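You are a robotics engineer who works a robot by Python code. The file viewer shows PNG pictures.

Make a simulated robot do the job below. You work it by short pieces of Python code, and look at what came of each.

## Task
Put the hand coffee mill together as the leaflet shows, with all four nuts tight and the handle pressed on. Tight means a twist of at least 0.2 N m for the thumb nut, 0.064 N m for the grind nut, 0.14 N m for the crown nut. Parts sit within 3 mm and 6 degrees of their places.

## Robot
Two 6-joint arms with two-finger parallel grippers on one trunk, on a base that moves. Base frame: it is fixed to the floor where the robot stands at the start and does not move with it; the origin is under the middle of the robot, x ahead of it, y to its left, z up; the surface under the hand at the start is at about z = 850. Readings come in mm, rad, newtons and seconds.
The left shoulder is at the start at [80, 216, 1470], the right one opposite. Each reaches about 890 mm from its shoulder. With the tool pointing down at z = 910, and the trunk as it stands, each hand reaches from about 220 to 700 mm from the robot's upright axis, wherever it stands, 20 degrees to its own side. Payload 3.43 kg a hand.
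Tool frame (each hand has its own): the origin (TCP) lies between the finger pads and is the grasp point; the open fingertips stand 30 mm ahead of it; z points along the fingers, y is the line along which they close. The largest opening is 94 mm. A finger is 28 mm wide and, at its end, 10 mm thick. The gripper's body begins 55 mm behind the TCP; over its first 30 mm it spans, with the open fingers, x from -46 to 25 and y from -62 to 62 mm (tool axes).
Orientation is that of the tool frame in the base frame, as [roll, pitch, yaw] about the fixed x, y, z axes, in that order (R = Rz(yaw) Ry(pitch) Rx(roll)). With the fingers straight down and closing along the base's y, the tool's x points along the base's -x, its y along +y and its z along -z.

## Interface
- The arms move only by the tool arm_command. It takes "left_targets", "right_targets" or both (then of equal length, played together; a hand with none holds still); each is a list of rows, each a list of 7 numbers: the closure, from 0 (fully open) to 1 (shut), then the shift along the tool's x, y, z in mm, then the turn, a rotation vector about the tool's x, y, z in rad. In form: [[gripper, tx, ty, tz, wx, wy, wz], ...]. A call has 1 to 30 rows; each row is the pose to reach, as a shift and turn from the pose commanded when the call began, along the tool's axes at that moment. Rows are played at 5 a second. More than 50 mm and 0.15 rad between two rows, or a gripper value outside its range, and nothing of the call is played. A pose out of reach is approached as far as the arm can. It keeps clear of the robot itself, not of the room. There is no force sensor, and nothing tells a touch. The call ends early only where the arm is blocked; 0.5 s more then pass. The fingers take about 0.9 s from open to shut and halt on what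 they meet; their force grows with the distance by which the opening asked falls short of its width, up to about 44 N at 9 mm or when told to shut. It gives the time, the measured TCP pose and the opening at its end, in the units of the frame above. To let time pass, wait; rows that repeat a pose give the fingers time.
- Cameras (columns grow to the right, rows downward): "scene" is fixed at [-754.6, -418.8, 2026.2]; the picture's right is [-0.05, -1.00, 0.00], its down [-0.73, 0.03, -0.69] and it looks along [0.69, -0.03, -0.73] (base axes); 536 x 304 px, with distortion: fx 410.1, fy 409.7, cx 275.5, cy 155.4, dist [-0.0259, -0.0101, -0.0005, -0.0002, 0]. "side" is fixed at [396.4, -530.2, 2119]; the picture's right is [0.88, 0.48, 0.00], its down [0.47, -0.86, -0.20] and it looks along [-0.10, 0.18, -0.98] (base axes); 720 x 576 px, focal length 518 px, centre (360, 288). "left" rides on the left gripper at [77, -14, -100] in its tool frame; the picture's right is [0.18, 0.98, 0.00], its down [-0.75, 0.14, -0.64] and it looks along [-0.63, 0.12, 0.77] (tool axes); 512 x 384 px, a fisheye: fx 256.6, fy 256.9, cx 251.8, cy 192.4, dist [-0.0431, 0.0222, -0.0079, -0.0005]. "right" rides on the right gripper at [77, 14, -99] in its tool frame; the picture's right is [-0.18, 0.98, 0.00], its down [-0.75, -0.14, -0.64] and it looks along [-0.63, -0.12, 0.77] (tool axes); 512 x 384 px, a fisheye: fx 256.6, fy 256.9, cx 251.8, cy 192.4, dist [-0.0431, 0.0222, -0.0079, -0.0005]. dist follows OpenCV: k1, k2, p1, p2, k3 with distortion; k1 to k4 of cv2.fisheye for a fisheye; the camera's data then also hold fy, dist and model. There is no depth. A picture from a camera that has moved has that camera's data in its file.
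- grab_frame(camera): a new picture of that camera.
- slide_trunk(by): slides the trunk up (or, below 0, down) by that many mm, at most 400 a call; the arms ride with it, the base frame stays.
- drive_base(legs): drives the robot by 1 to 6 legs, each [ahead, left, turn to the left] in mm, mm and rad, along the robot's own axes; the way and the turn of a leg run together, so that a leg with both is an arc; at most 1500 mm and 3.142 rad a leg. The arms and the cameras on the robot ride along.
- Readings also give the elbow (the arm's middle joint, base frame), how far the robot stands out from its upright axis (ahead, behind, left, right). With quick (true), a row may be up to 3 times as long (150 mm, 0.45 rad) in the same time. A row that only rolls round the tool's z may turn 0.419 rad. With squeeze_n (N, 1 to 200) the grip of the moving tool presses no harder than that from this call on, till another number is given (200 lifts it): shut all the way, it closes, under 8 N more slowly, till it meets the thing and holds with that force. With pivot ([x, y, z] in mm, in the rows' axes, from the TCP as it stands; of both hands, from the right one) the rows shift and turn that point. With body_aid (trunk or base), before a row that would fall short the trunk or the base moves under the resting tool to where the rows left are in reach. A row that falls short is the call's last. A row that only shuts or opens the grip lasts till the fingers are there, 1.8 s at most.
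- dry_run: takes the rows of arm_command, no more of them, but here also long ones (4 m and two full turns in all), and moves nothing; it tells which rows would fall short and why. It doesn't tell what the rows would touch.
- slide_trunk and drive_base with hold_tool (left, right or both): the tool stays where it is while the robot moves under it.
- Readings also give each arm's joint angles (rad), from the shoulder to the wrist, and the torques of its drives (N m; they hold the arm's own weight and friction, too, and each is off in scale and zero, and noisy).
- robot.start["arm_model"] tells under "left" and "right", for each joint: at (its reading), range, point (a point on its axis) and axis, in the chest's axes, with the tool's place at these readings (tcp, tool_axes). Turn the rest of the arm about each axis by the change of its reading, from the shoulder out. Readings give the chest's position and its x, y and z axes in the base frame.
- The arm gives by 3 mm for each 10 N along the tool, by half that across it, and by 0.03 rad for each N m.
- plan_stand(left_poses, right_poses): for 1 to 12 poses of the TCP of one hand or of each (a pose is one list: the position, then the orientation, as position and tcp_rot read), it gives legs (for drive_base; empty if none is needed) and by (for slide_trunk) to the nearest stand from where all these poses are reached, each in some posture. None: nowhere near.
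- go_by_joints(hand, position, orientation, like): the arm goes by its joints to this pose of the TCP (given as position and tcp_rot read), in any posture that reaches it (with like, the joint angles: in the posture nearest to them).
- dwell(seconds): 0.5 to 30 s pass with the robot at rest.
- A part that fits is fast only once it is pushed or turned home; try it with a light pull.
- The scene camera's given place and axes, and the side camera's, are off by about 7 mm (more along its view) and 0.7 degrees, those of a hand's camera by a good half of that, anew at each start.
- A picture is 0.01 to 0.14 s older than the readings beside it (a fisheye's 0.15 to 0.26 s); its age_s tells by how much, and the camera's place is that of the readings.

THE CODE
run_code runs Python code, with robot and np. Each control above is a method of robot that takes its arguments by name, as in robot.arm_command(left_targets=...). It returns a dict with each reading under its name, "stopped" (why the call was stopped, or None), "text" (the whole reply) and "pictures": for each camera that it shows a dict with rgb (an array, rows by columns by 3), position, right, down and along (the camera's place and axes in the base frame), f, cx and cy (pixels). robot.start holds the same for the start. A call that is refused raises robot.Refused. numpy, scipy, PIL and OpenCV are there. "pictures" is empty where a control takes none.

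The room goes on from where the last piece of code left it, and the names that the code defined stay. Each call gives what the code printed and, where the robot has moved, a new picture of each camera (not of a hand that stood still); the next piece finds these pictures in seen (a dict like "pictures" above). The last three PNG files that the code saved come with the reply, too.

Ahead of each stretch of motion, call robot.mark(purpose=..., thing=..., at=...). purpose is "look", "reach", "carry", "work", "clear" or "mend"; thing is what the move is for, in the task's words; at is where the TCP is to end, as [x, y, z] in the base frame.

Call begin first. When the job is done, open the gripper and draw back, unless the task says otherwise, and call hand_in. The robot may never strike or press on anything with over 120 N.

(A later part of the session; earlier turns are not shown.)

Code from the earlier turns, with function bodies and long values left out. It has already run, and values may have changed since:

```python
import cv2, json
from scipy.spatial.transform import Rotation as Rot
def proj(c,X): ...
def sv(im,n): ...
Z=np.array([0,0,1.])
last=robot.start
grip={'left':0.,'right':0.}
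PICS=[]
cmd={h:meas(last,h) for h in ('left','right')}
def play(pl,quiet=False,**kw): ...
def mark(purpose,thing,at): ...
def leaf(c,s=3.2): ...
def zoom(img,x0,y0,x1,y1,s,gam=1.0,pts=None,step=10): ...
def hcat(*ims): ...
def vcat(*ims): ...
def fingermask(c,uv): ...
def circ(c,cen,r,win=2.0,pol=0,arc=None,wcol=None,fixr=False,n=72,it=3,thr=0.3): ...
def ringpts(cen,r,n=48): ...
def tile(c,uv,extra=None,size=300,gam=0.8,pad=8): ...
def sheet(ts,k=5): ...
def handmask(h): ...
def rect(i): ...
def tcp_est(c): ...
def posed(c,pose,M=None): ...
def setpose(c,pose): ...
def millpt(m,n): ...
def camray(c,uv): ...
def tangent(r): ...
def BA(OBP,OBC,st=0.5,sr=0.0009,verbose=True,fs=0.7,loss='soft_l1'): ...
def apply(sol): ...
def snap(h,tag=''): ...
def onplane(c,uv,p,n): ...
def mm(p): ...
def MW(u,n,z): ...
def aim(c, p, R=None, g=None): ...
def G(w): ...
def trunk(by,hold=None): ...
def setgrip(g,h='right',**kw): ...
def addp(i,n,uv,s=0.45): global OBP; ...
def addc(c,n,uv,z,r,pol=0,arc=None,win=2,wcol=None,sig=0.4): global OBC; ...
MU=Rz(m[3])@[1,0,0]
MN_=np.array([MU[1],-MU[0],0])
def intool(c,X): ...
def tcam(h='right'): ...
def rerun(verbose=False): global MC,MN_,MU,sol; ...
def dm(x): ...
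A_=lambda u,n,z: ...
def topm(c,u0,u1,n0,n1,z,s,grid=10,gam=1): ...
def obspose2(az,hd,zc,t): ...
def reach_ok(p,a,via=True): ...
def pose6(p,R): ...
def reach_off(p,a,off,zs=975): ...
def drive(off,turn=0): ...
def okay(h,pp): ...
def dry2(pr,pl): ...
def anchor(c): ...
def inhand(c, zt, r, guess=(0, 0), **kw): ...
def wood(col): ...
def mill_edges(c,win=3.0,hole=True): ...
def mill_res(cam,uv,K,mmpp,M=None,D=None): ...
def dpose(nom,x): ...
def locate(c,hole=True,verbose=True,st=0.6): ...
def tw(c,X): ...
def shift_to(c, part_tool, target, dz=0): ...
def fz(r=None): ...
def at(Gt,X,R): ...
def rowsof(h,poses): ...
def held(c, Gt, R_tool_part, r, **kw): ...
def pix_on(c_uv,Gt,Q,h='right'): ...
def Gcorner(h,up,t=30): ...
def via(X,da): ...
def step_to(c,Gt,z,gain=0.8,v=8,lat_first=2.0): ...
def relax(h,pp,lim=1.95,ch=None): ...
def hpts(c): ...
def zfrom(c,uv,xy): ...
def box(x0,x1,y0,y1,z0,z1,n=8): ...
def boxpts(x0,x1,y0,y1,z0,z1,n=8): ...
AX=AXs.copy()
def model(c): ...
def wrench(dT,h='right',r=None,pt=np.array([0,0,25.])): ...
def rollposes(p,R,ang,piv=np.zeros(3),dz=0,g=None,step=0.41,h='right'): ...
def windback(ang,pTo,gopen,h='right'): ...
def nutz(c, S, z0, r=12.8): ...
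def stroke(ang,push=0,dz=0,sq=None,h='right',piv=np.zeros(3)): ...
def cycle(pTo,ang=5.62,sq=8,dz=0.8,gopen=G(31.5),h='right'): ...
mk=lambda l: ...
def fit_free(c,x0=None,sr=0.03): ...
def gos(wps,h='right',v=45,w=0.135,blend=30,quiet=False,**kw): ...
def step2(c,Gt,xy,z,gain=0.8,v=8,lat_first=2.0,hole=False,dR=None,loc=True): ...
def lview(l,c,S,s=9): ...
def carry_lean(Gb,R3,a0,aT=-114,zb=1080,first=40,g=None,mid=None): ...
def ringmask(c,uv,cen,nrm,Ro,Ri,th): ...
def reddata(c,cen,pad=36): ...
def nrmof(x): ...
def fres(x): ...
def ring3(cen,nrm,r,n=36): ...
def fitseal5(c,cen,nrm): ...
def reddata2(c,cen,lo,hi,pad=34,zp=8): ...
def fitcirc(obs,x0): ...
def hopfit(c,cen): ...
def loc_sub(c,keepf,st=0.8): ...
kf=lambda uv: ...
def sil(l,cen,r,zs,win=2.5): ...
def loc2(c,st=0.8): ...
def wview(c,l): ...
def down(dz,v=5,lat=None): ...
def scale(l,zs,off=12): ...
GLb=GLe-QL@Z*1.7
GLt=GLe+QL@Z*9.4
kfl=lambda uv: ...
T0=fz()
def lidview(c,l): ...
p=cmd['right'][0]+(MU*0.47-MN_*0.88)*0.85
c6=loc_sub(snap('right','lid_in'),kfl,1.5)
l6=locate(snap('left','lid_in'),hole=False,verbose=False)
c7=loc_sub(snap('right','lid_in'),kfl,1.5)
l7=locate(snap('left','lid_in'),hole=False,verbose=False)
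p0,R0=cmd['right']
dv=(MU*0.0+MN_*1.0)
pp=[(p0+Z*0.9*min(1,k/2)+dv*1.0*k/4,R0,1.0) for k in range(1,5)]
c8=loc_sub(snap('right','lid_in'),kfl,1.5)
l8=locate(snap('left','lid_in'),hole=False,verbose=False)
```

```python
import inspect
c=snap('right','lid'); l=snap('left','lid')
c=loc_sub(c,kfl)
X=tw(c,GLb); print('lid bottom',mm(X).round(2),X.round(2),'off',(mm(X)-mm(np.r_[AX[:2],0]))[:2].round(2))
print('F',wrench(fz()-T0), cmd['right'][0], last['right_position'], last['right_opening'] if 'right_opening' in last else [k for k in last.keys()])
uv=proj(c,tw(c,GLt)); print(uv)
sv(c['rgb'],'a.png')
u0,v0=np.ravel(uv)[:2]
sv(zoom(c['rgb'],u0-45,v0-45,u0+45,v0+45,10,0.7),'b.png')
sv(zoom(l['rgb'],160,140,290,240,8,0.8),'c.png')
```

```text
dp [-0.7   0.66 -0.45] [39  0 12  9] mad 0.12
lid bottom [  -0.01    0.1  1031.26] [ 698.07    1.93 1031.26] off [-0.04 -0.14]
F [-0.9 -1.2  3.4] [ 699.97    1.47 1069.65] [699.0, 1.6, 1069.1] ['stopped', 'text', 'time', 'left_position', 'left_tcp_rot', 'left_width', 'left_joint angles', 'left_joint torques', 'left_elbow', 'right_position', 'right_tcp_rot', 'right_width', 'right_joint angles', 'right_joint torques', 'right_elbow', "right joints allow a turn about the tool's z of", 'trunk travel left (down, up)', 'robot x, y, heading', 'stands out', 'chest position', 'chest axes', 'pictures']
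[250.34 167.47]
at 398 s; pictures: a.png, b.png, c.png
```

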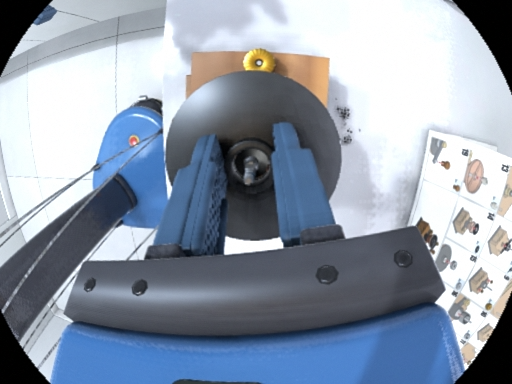

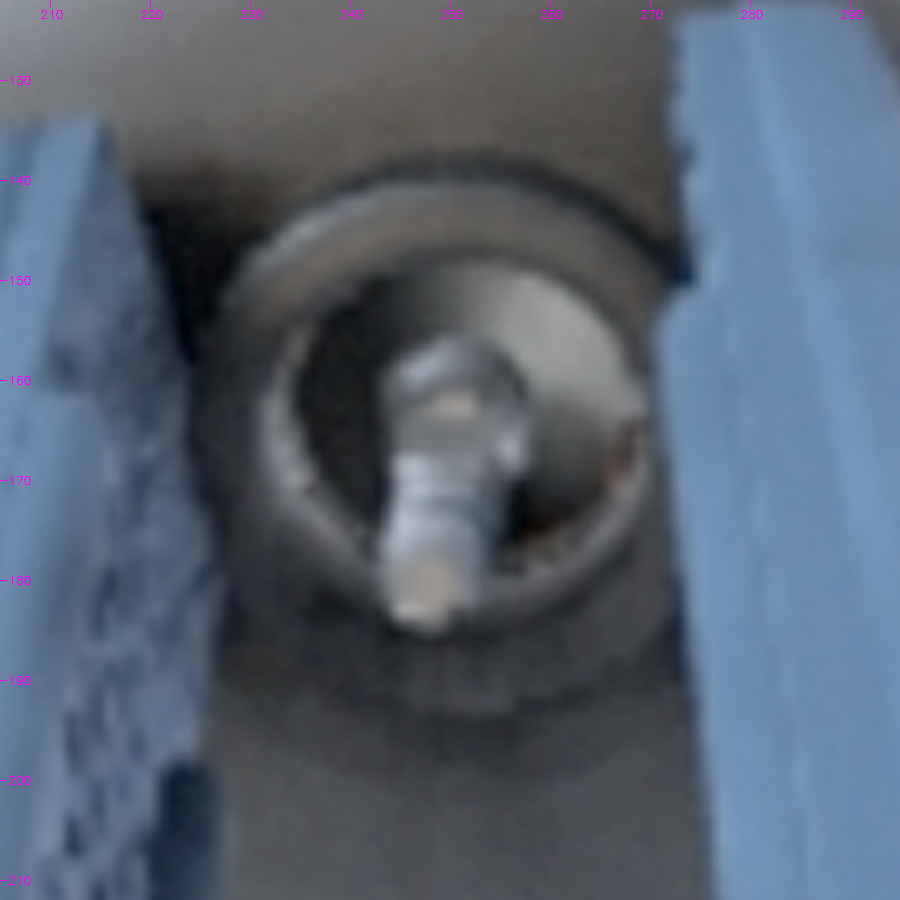

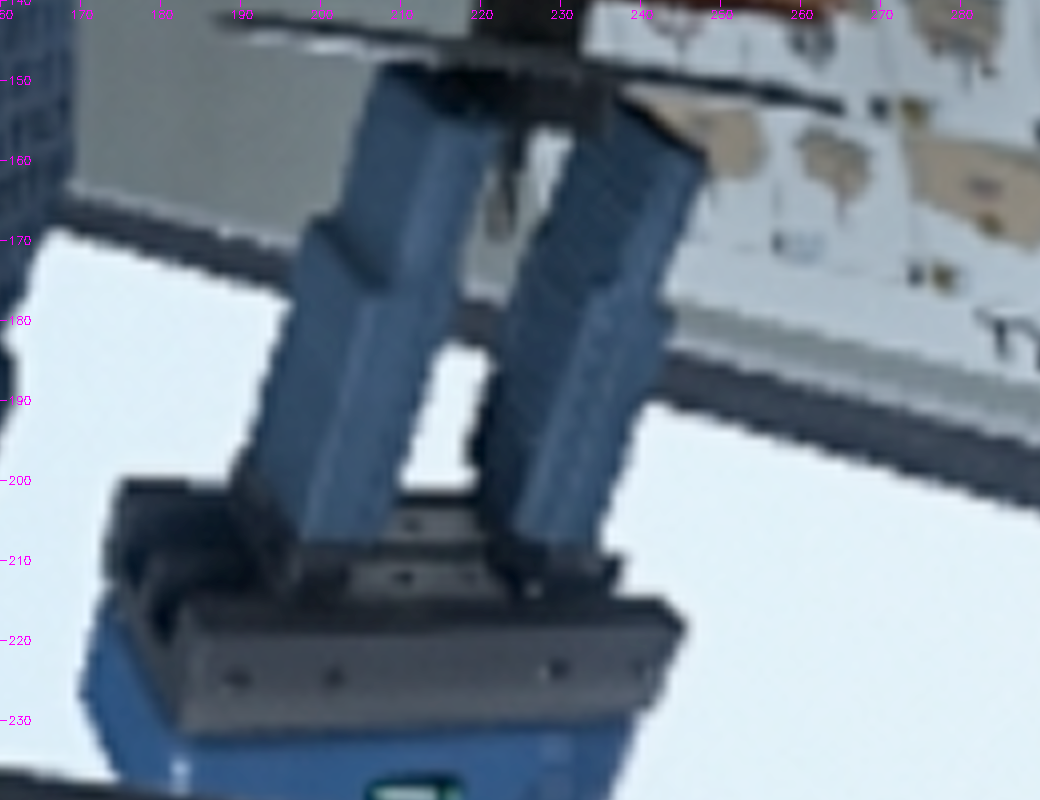

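```python
d=-0.53*MU+0.84*MN_; d/=np.linalg.norm(d)
p0,R0=cmd['right']; p0=p0.copy(); R0=R0.copy()
piv=p0+R0@GLb-d*10.5
def tilted(ang,shift=np.zeros(3)):
    Q=Rot.from_rotvec(np.cross(Z,d)*np.radians(ang)).as_matrix()
    return (piv+Q@(p0-piv)+shift,Q@R0,grip['right'])
pp=[tilted(1.3),tilted(2.8),tilted(4,-d*0.3),tilted(4,-d*0.9-Z*0.3),tilted(4,-d*1.5-Z*0.8),tilted(4,-d*1.5-Z*1.5),tilted(4,-d*1.5-Z*1.5)]
if okay('right',pp):
    mark('carry','lid',p0-Z*15)
    play({'right':pp},quiet=True)
    c=snap('right','lid'); l=snap('left','lid'); c=loc_sub(c,kfl)
    X=tw(c,GLb); print('lid bottom',mm(X).round(2),'off',(mm(X)-mm(np.r_[AX[:2],0]))[:2].round(2),'F',wrench(fz()-T0),last['right_position'],cmd['right'][0])
    u0,v0=np.ravel(proj(c,tw(c,GLt)))[:2]
    sv(zoom(c['rgb'],u0-45,v0-45,u0+45,v0+45,8,0.7),'b.png')
    sv(zoom(l['rgb'],160,110,290,210,7,0.8),'c.png')
```

```text
dp [ 0.6  -0.42 -1.04] [38  0 12  6] mad 0.14
lid bottom [   0.6     0.44 1031.6 ] off [0.57 0.2 ] F [-1.7  0.8  6.6] [698.2, 0.2, 1070.2] [ 700.17    0.41 1067.31]
at 400 s; pictures: scene, right, side, b.png, c.png
```

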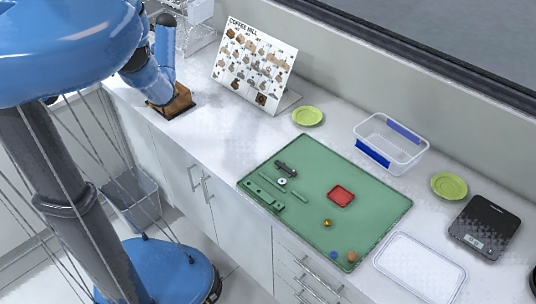

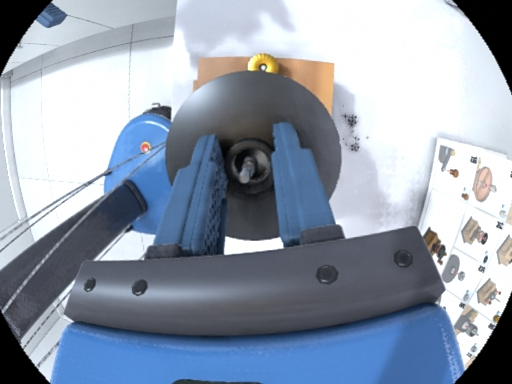

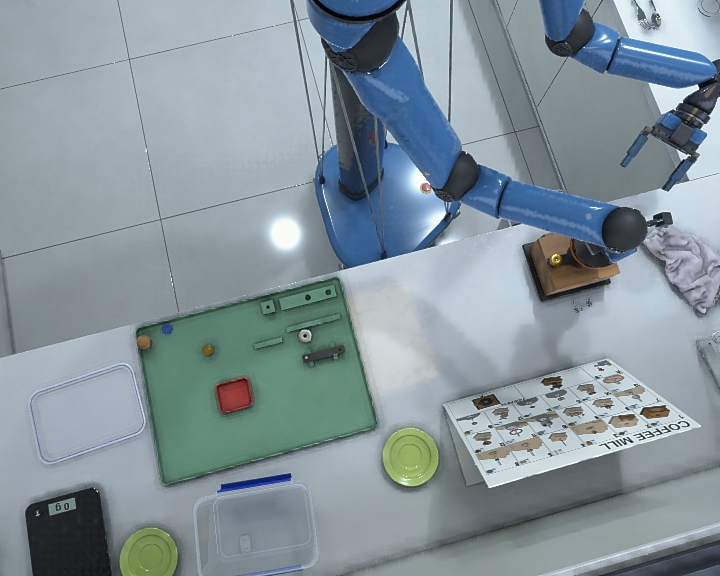

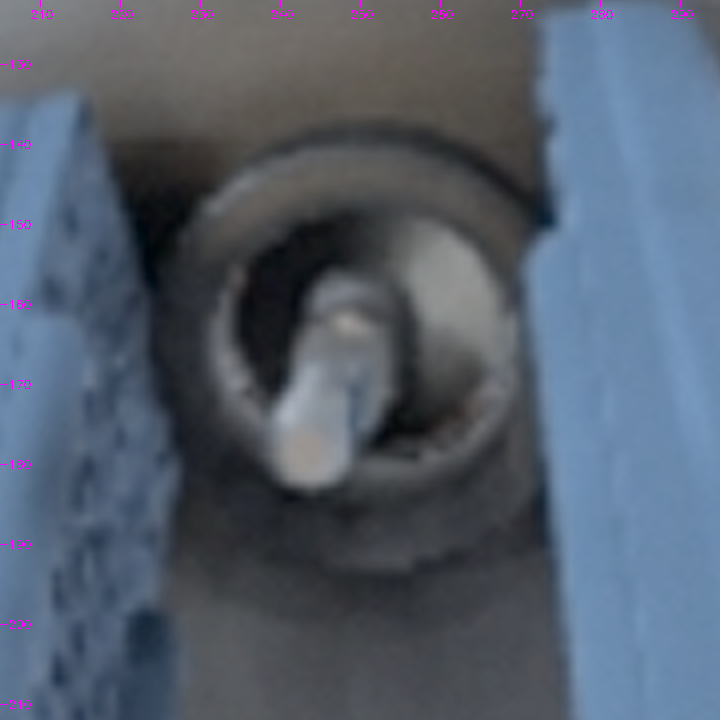

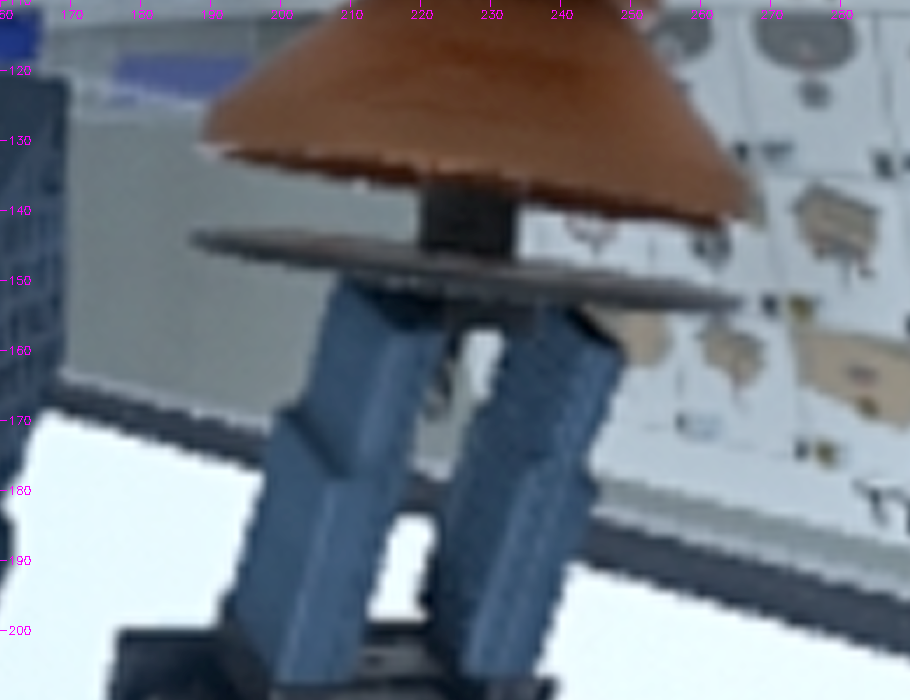

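```python
print([(i,p['cam'][0],p.get('tag','')) for i,p in enumerate(PICS[:30])])
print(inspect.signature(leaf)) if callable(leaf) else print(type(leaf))
sv(hcat([PICS[236]['rgb'],PICS[238]['rgb'],PICS[239]['rgb']]),'a.png')
sv(hcat([PICS[218]['rgb'],PICS[220]['rgb'],PICS[234]['rgb']]),'b.png')
```

```text
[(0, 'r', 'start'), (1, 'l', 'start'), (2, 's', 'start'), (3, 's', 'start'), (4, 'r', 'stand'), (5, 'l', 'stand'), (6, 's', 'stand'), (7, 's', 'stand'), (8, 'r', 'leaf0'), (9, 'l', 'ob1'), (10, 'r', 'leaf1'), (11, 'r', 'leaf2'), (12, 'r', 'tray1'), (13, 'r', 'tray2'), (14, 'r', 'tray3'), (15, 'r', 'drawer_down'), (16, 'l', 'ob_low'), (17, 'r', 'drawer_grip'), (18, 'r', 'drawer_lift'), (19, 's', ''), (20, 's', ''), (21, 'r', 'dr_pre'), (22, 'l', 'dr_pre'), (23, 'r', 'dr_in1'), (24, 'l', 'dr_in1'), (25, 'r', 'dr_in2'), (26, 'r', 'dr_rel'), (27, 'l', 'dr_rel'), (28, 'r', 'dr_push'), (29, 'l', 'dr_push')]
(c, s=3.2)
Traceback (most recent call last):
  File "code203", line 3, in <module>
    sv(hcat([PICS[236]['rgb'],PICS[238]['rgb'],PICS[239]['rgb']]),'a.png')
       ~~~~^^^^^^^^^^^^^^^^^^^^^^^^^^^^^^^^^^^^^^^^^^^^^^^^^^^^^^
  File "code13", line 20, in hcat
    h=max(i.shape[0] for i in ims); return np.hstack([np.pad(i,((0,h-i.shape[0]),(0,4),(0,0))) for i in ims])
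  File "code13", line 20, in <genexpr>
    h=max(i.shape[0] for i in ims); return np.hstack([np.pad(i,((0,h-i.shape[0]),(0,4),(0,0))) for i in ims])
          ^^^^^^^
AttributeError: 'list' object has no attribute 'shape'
at 400 s; pictures: none, as the robot has not moved
```

```python
sv(hcat(PICS[236]['rgb'],PICS[238]['rgb'],PICS[239]['rgb']),'a.png')
sv(hcat(PICS[218]['rgb'],PICS[220]['rgb'],PICS[234]['rgb']),'b.png')
sv(hcat(PICS[10]['rgb'],PICS[11]['rgb']),'c.png')
```

```text
at 400 s; pictures: a.png, b.png, c.png
```

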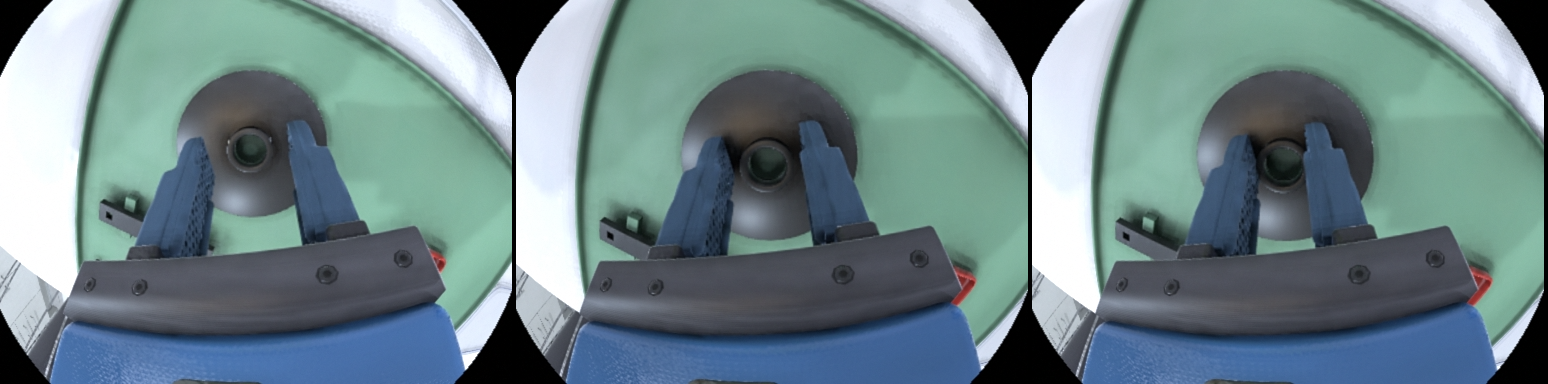

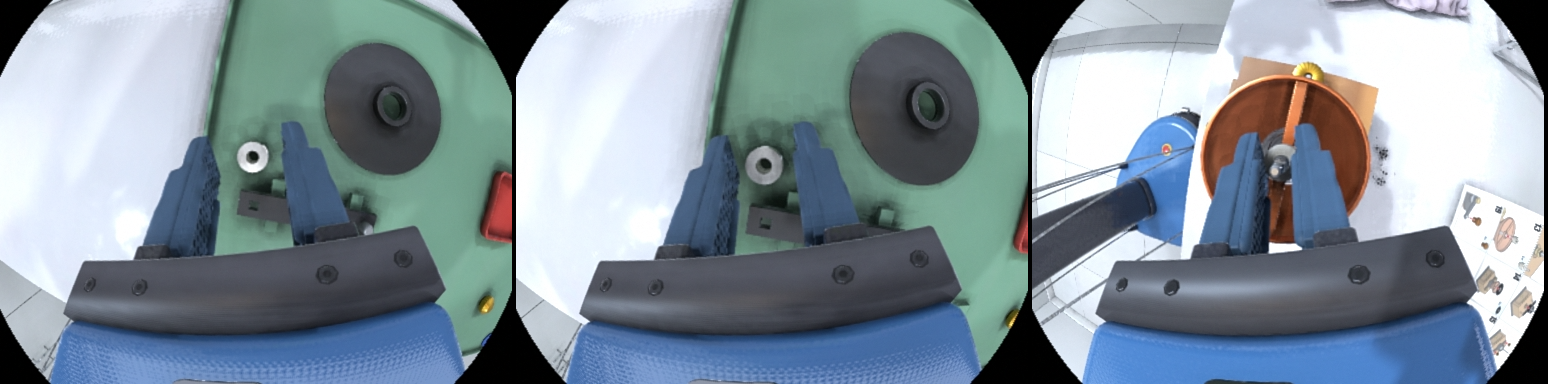

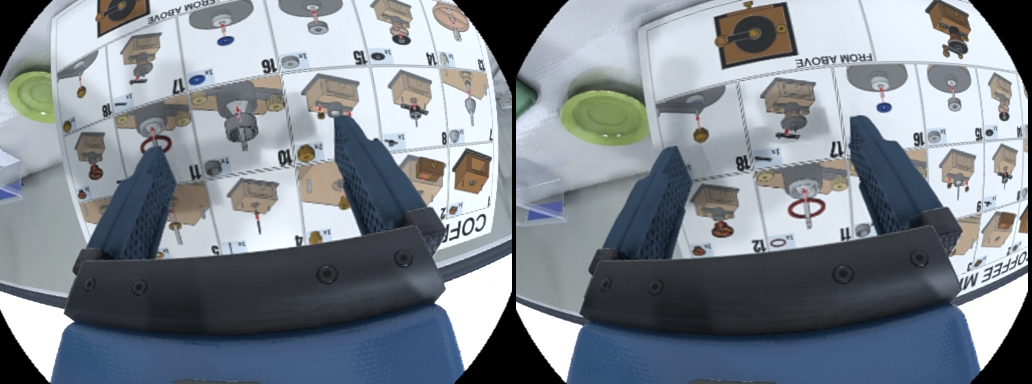

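```python
a=np.rot90(zoom(PICS[10]['rgb'],170,0,512,100,4.5,1.0,step=0),2)
b=np.rot90(zoom(PICS[11]['rgb'],310,0,512,140,6,1.0,step=0),2)
sv(np.ascontiguousarray(a),'a.png'); sv(np.ascontiguousarray(b),'b.png')
sv(hcat(PICS[8]['rgb'],PICS[12]['rgb']),'c.png')
```

```text
at 400 s; pictures: a.png, b.png, c.png
```

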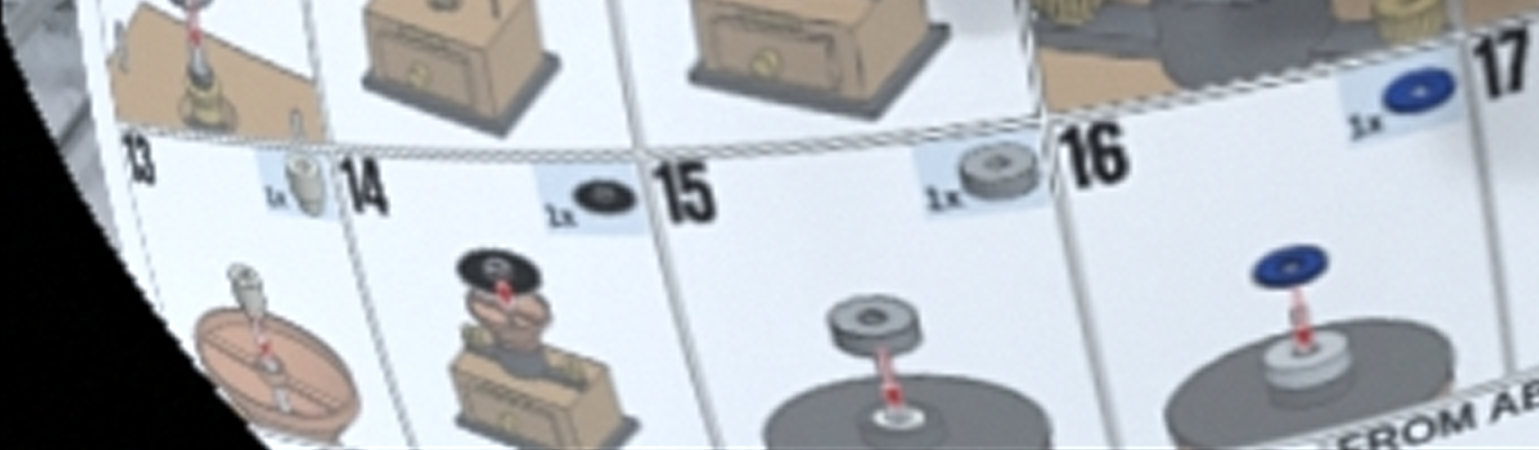

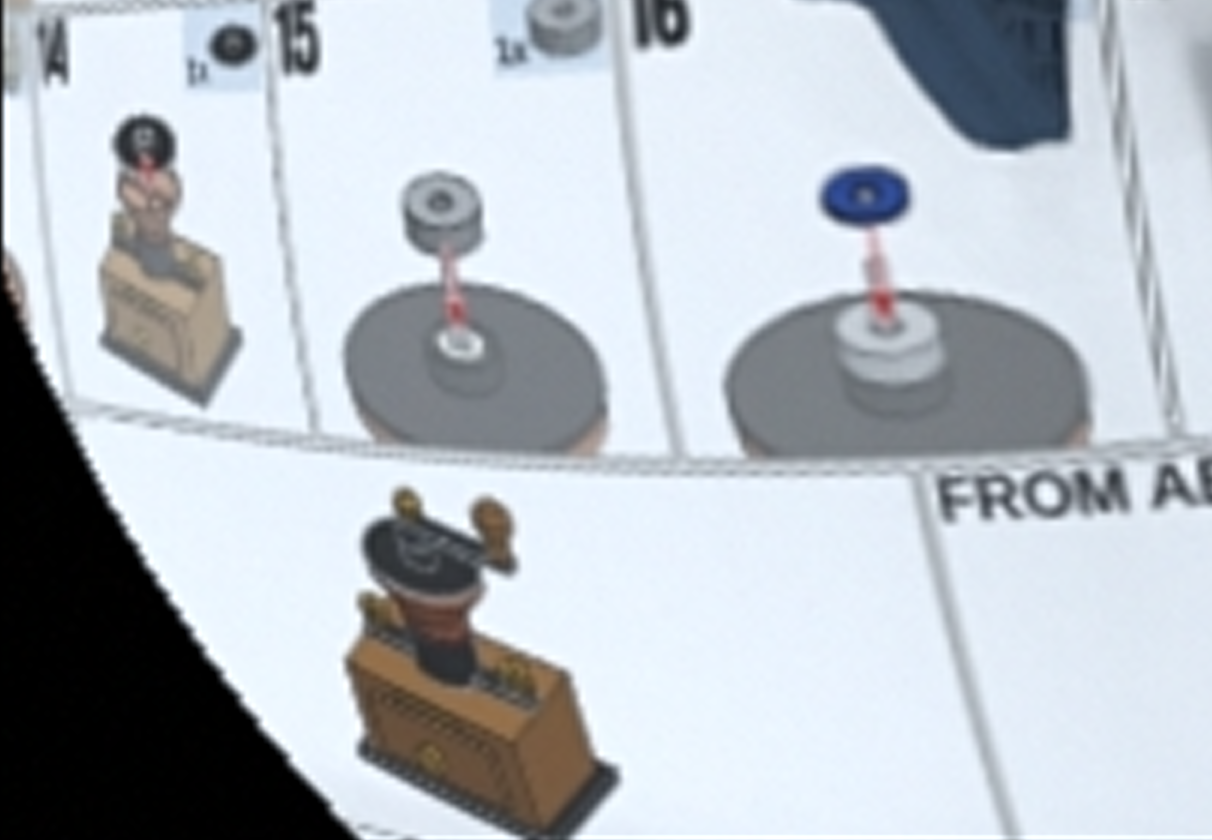

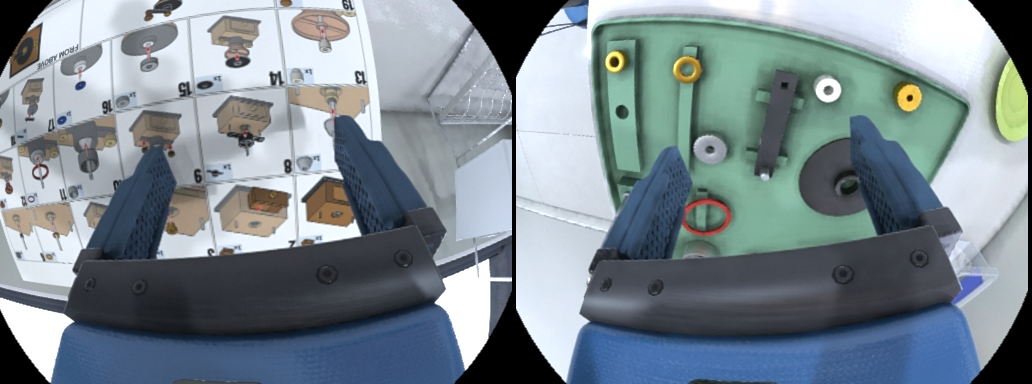

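```python
a=np.rot90(zoom(PICS[8]['rgb'],110,0,350,90,6,1.0,step=0),2)
sv(np.ascontiguousarray(a),'a.png')
sv(hcat(zoom(PICS[238]['rgb'],215,130,285,200,8,0.6),zoom(PICS[220]['rgb'],380,70,450,140,8,0.6)),'b.png')
sv(hcat(zoom(PICS[220]['rgb'],215,130,285,200,8,0.8),zoom(PICS[234]['rgb'],215,130,285,200,8,0.8)),'c.png')
for i in (238,220,234,256,258): print(i,PICS[i]['position'].round(1),PICS[i]['along'].round(3))
```

```text
238 [ 331.8 -610.5  997.5] [-0.33  0.2  -0.92]
220 [ 333.1 -499.3 1009.2] [-0.13  0.2  -0.97]
234 [ 716.3    7.8 1166.6] [-0.18 -0.14 -0.97]
256 [ 732.7   26.3 1175.9] [-0.31 -0.24 -0.92]
258 [ 734.4   16.5 1177.3] [-0.31 -0.18 -0.93]
at 400 s; pictures: a.png, b.png, c.png
```

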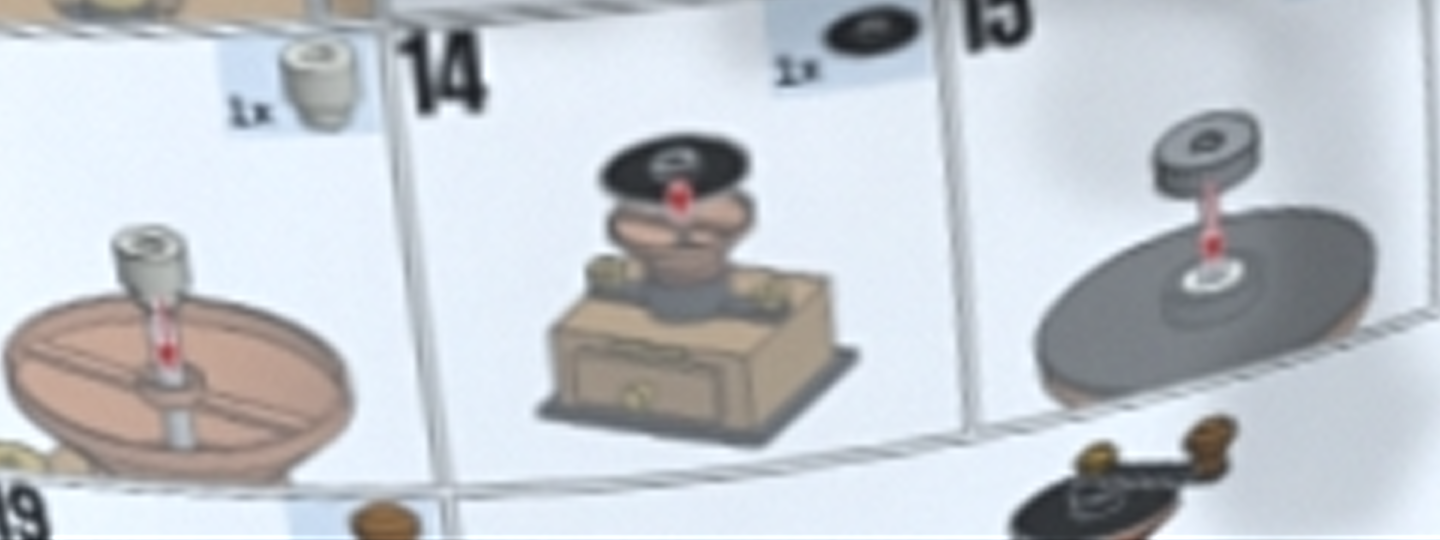

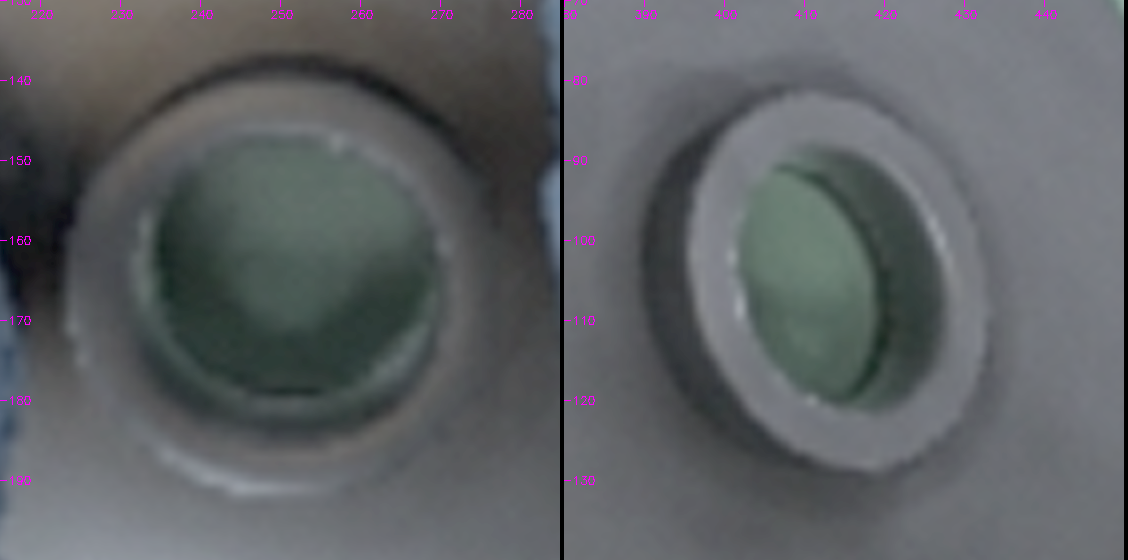

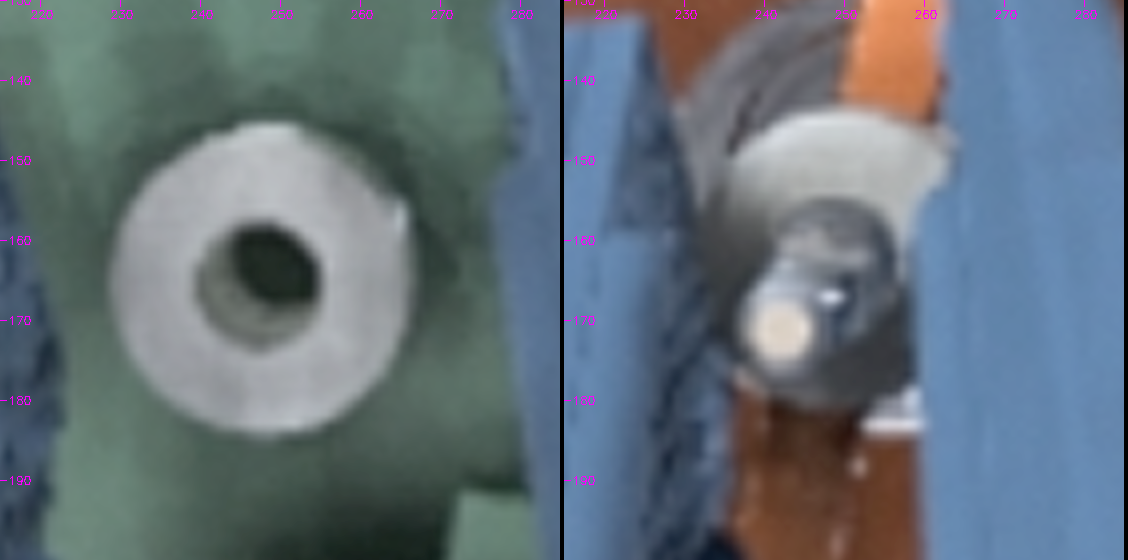

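```python
ids=[238,244,246,248,250,252,254,256,258]
ims=[]
for i in ids:
    c=PICS[i]; im=zoom(c['rgb'],227,140,275,188,9,0.55,step=10); cv2.putText(im,str(i),(330,420),0,0.8,(255,255,0),2); ims.append(im)
    p,R=tcp_est(c); X=p+R@GLb; Xc=c['cmd'][0]+c['cmd'][1]@GLb
    print(i,'raw',mm(X).round(2),'cmd',mm(Xc).round(2),'loc',mm(tw(c,GLb)).round(2))
sv(vcat(hcat(*ims[:3]),hcat(*ims[3:6]),hcat(*ims[6:])),'a.png')
```

```text
238 raw [-694.33  155.89  852.73] cmd [-693.26  154.88  853.55] loc [-694.33  155.89  852.73]
244 raw [  -0.22    0.19 1031.5 ] cmd [   1.09    0.53 1031.33] loc [   0.21    0.01 1030.91]
246 raw [  -0.01   -0.04 1031.4 ] cmd [   1.56   -0.35 1030.73] loc [   0.33   -0.22 1030.97]
248 raw [   0.06   -0.03 1031.62] cmd [   1.56   -0.35 1033.53] loc [   0.45   -0.04 1031.34]
250 raw [   0.9    -1.45 1031.87] cmd [   1.96   -1.1  1030.13] loc [   1.7    -0.61 1030.99]
252 raw [  -0.66   -1.77 1031.72] cmd [   0.97    0.4  1031.43] loc [   0.63   -0.68 1031.02]
254 raw [   0.05    1.07 1031.72] cmd [   0.97    1.4  1032.33] loc [  -0.01    0.06 1031.16]
256 raw [   0.05    1.07 1031.72] cmd [   0.97    1.4  1032.33] loc [  -0.01    0.1  1031.26]
258 raw [   0.45   -0.29 1032.65] cmd [   1.78    0.11 1030.1 ] loc [   0.6     0.44 1031.6 ]
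at 400 s; pictures: a.png
```

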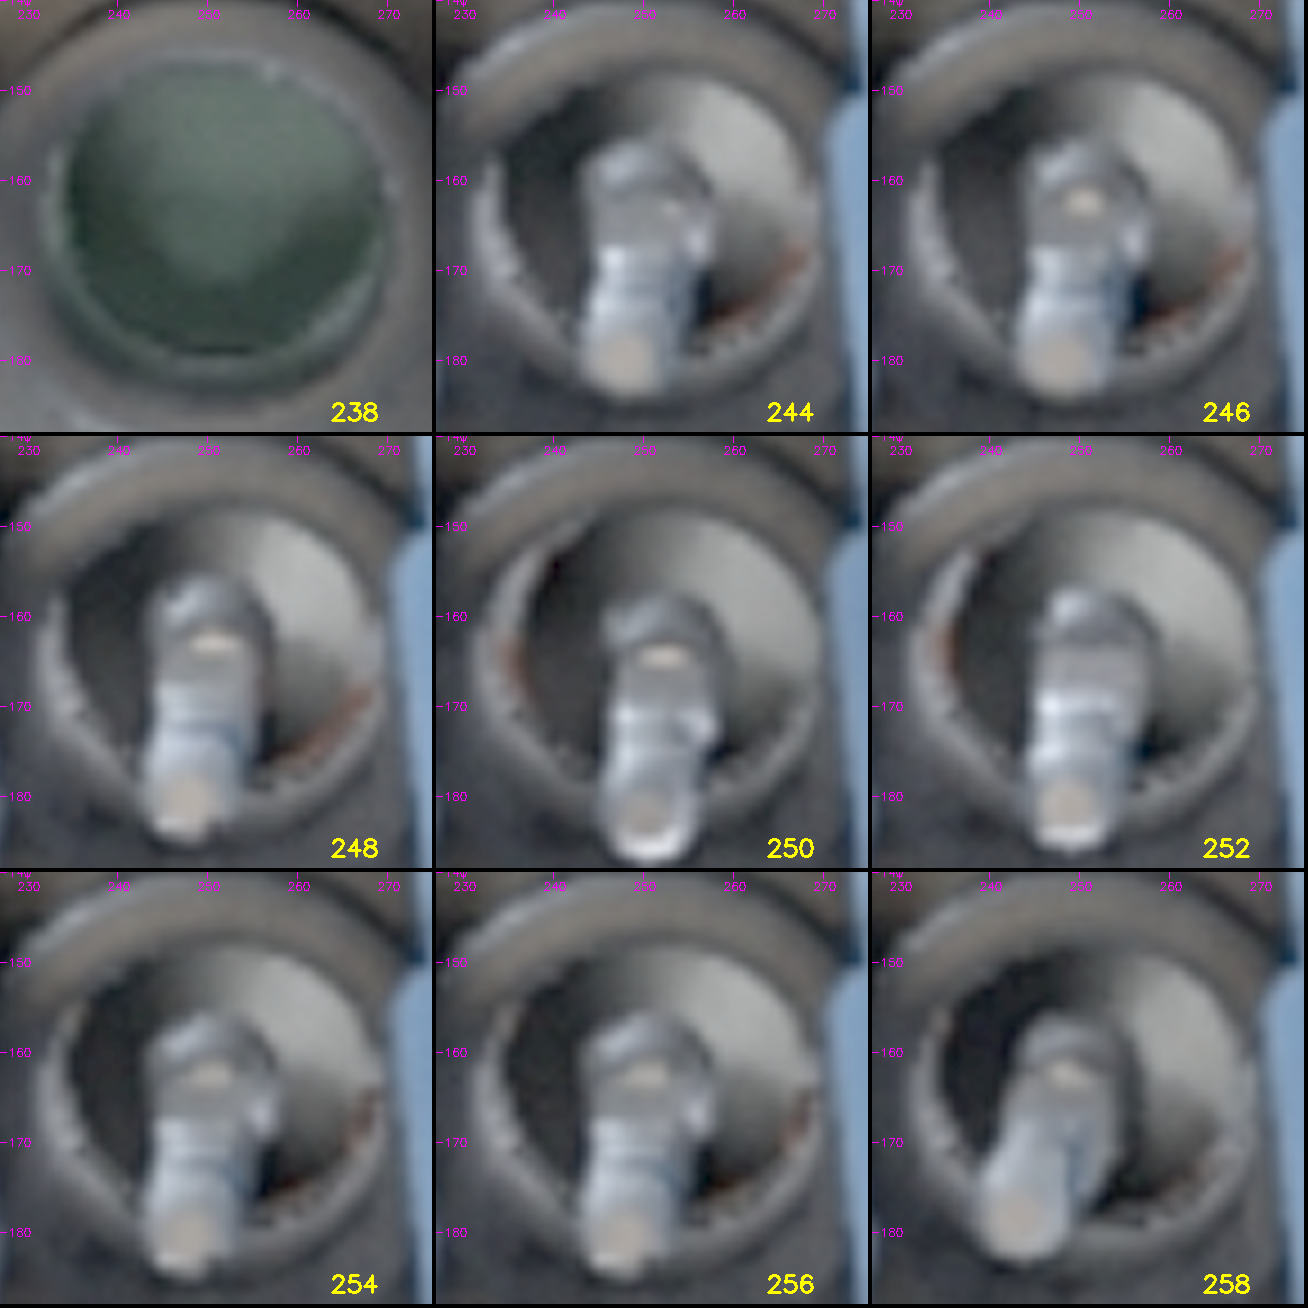

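```python
def lidlook(tag='lid'):
    global c,l
    c=snap('right',tag); l=snap('left',tag); c=loc_sub(c,kfl)
    p,R=tcp_est(c); X=p+R@GLb; Xc=c['cmd'][0]+c['cmd'][1]@GLb
    print(c['id'],'raw',mm(X).round(2),'cmd',mm(Xc).round(2),'loc',mm(tw(c,GLb)).round(2),'F',wrench(fz()-T0))
    sv(hcat(zoom(c['rgb'],220,133,282,195,9,0.55),zoom(l['rgb'],180,115,275,185,8,0.8)),'a.png')
pp=[tilted(4,-d*0.7-Z*1.5),tilted(4,d*0.1-Z*1.7),tilted(4,d*0.9-Z*2.2),tilted(4,d*0.9-Z*2.5)]
play({'right':pp+[pp[-1]]},quiet=True); lidlook()
```

```text
dp [ 0.12  0.03 -0.61] [38  0 12  6] mad 0.11
260 raw [   0.24    1.16 1031.95] cmd [   0.5     2.14 1029.1 ] loc [   0.35    1.22 1031.35] F [-2.  -1.1  9. ]
at 401 s; pictures: scene, side, a.png
```

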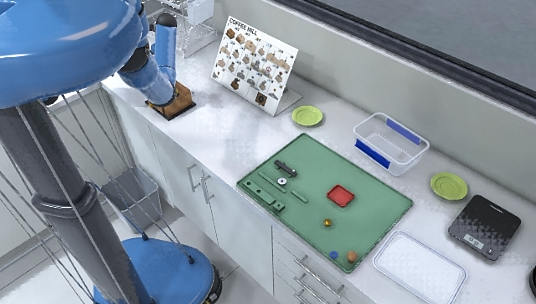

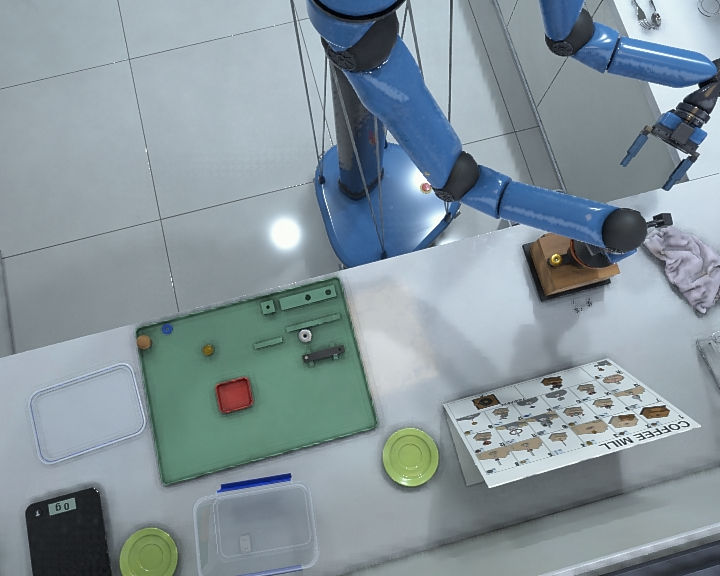

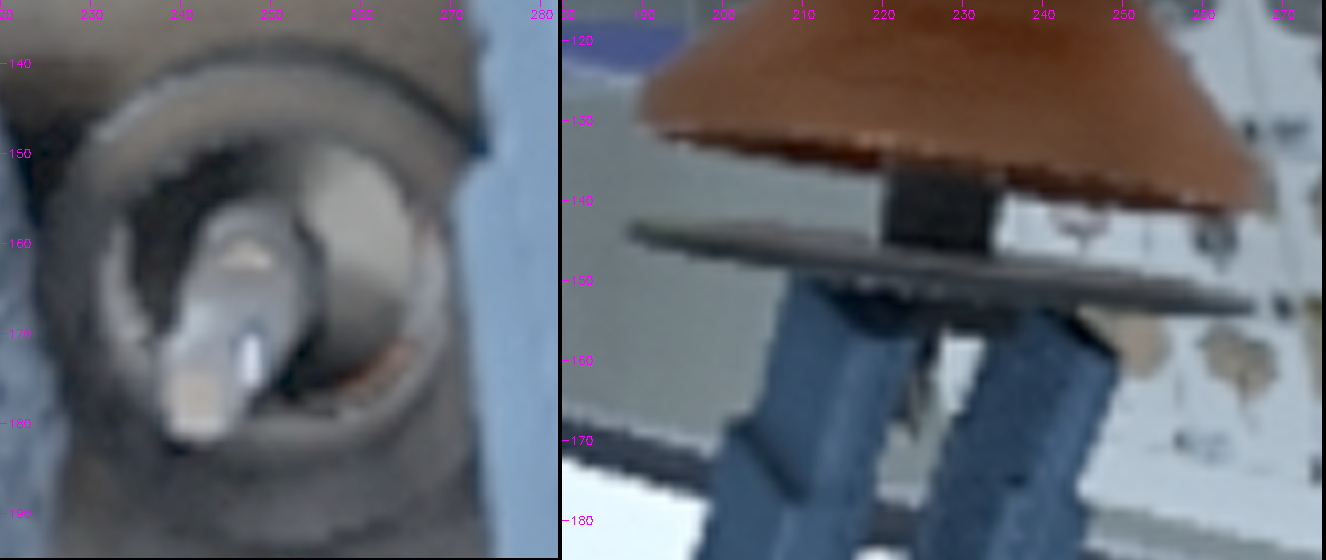

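```python
pp=[tilted(4,d*0.1-Z*2.3),tilted(4,-d*0.7-Z*2.1),tilted(4,-d*1.5-Z*2.1),tilted(4,-d*2.2-Z*2.1)]
play({'right':pp+[pp[-1]]},quiet=True); lidlook()
```

```text
dp [ 0.11  0.43 -0.46] [38  0 12  6] mad 0.09
262 raw [   0.24    1.14 1031.82] cmd [   2.16   -0.49 1029.5 ] loc [   0.62    0.9  1031.37] F [-2.4  1.9  8.5]
at 402 s; pictures: scene, side, a.png
```

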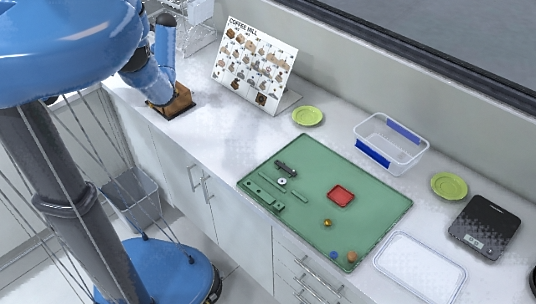

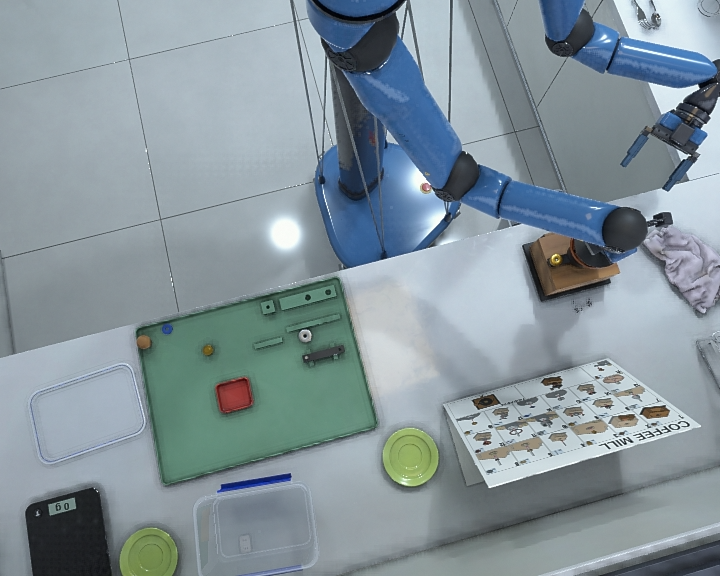

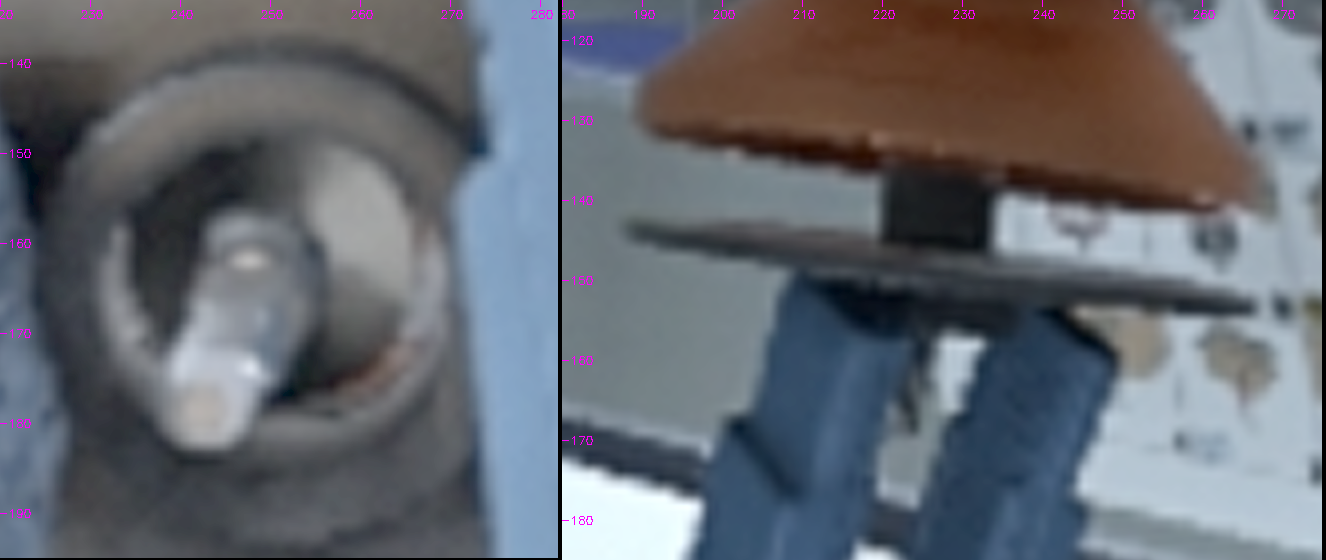

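```python
pp=[tilted(4,-d*2.6-Z*1.4),tilted(4,-d*3.0-Z*0.8),tilted(4,-d*3.3-Z*0.4)]
play({'right':pp+[pp[-1]]},quiet=True); lidlook()
```

```text
dp [ 0.44 -0.42 -0.7 ] [38  0 12  6] mad 0.09
264 raw [   1.18   -0.5  1031.96] cmd [   2.75   -1.42 1031.2 ] loc [   1.21    0.12 1031.25] F [-1.4  2.8  6.3]
at 403 s; pictures: scene, side, a.png
```

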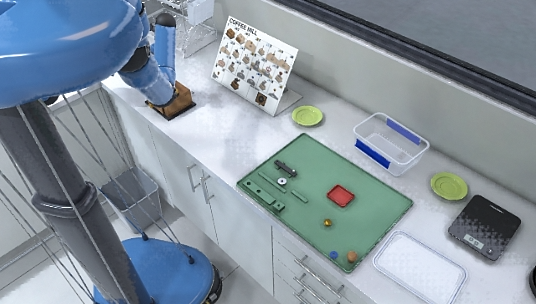

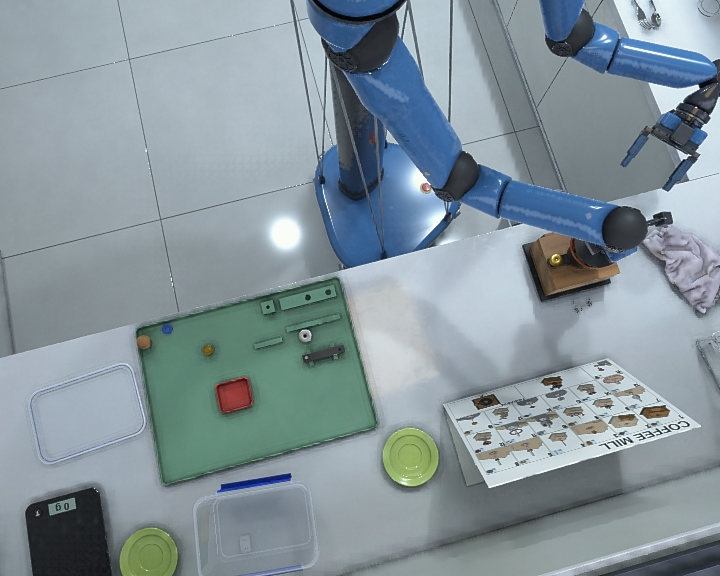

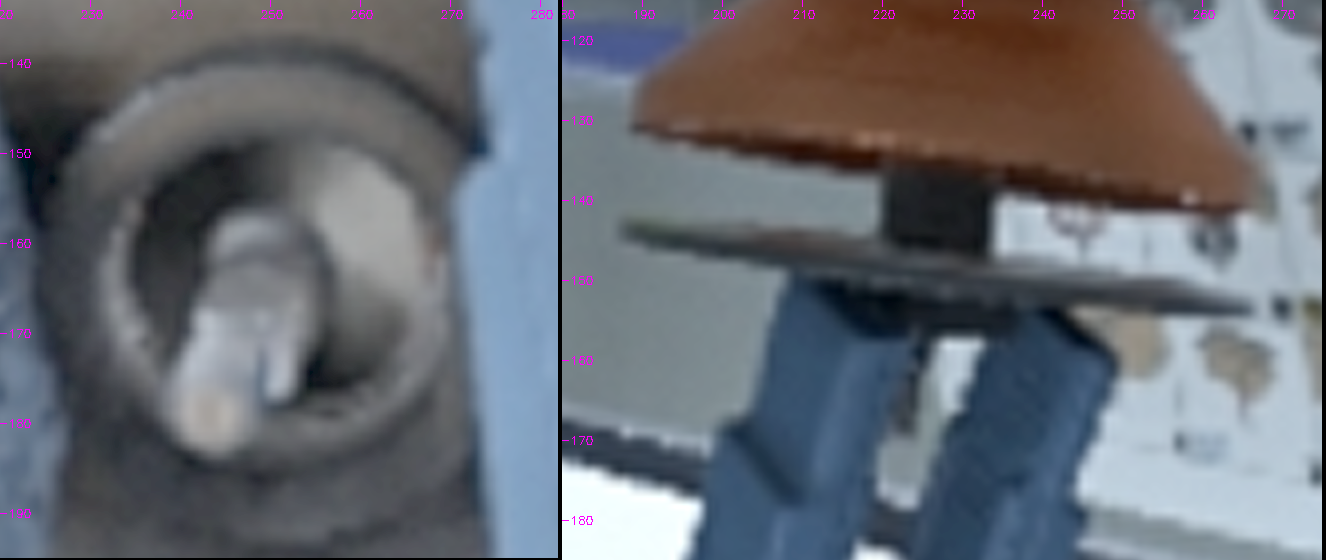

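```python
p1,R1=cmd['right']; p1=p1.copy(); R1=R1.copy(); piv1=p1+R1@GLb+d*10
def lev(ang,shift):
    Q=Rot.from_rotvec(np.cross(Z,d)*np.radians(-ang)).as_matrix()
    return (piv1+Q@(p1-piv1)+shift,Q@R1,grip['right'])
pp=[lev(0.8,-Z*0.4),lev(1.8,-Z*0.8),lev(2.9,-Z*1.2),lev(3.7,-Z*1.7),lev(4,-Z*2.3)]
play({'right':pp+[pp[-1]]},quiet=True); lidlook()
```

```text
dp [-0.45  0.77 -0.53] [39  0 11  7] mad 0.22
266 raw [   1.17    0.3  1031.42] cmd [   2.73   -1.4  1028.2 ] loc [   1.37   -0.59 1030.89] F [-2.7  2.6 10.6]
at 404 s; pictures: scene, right, side, a.png
```

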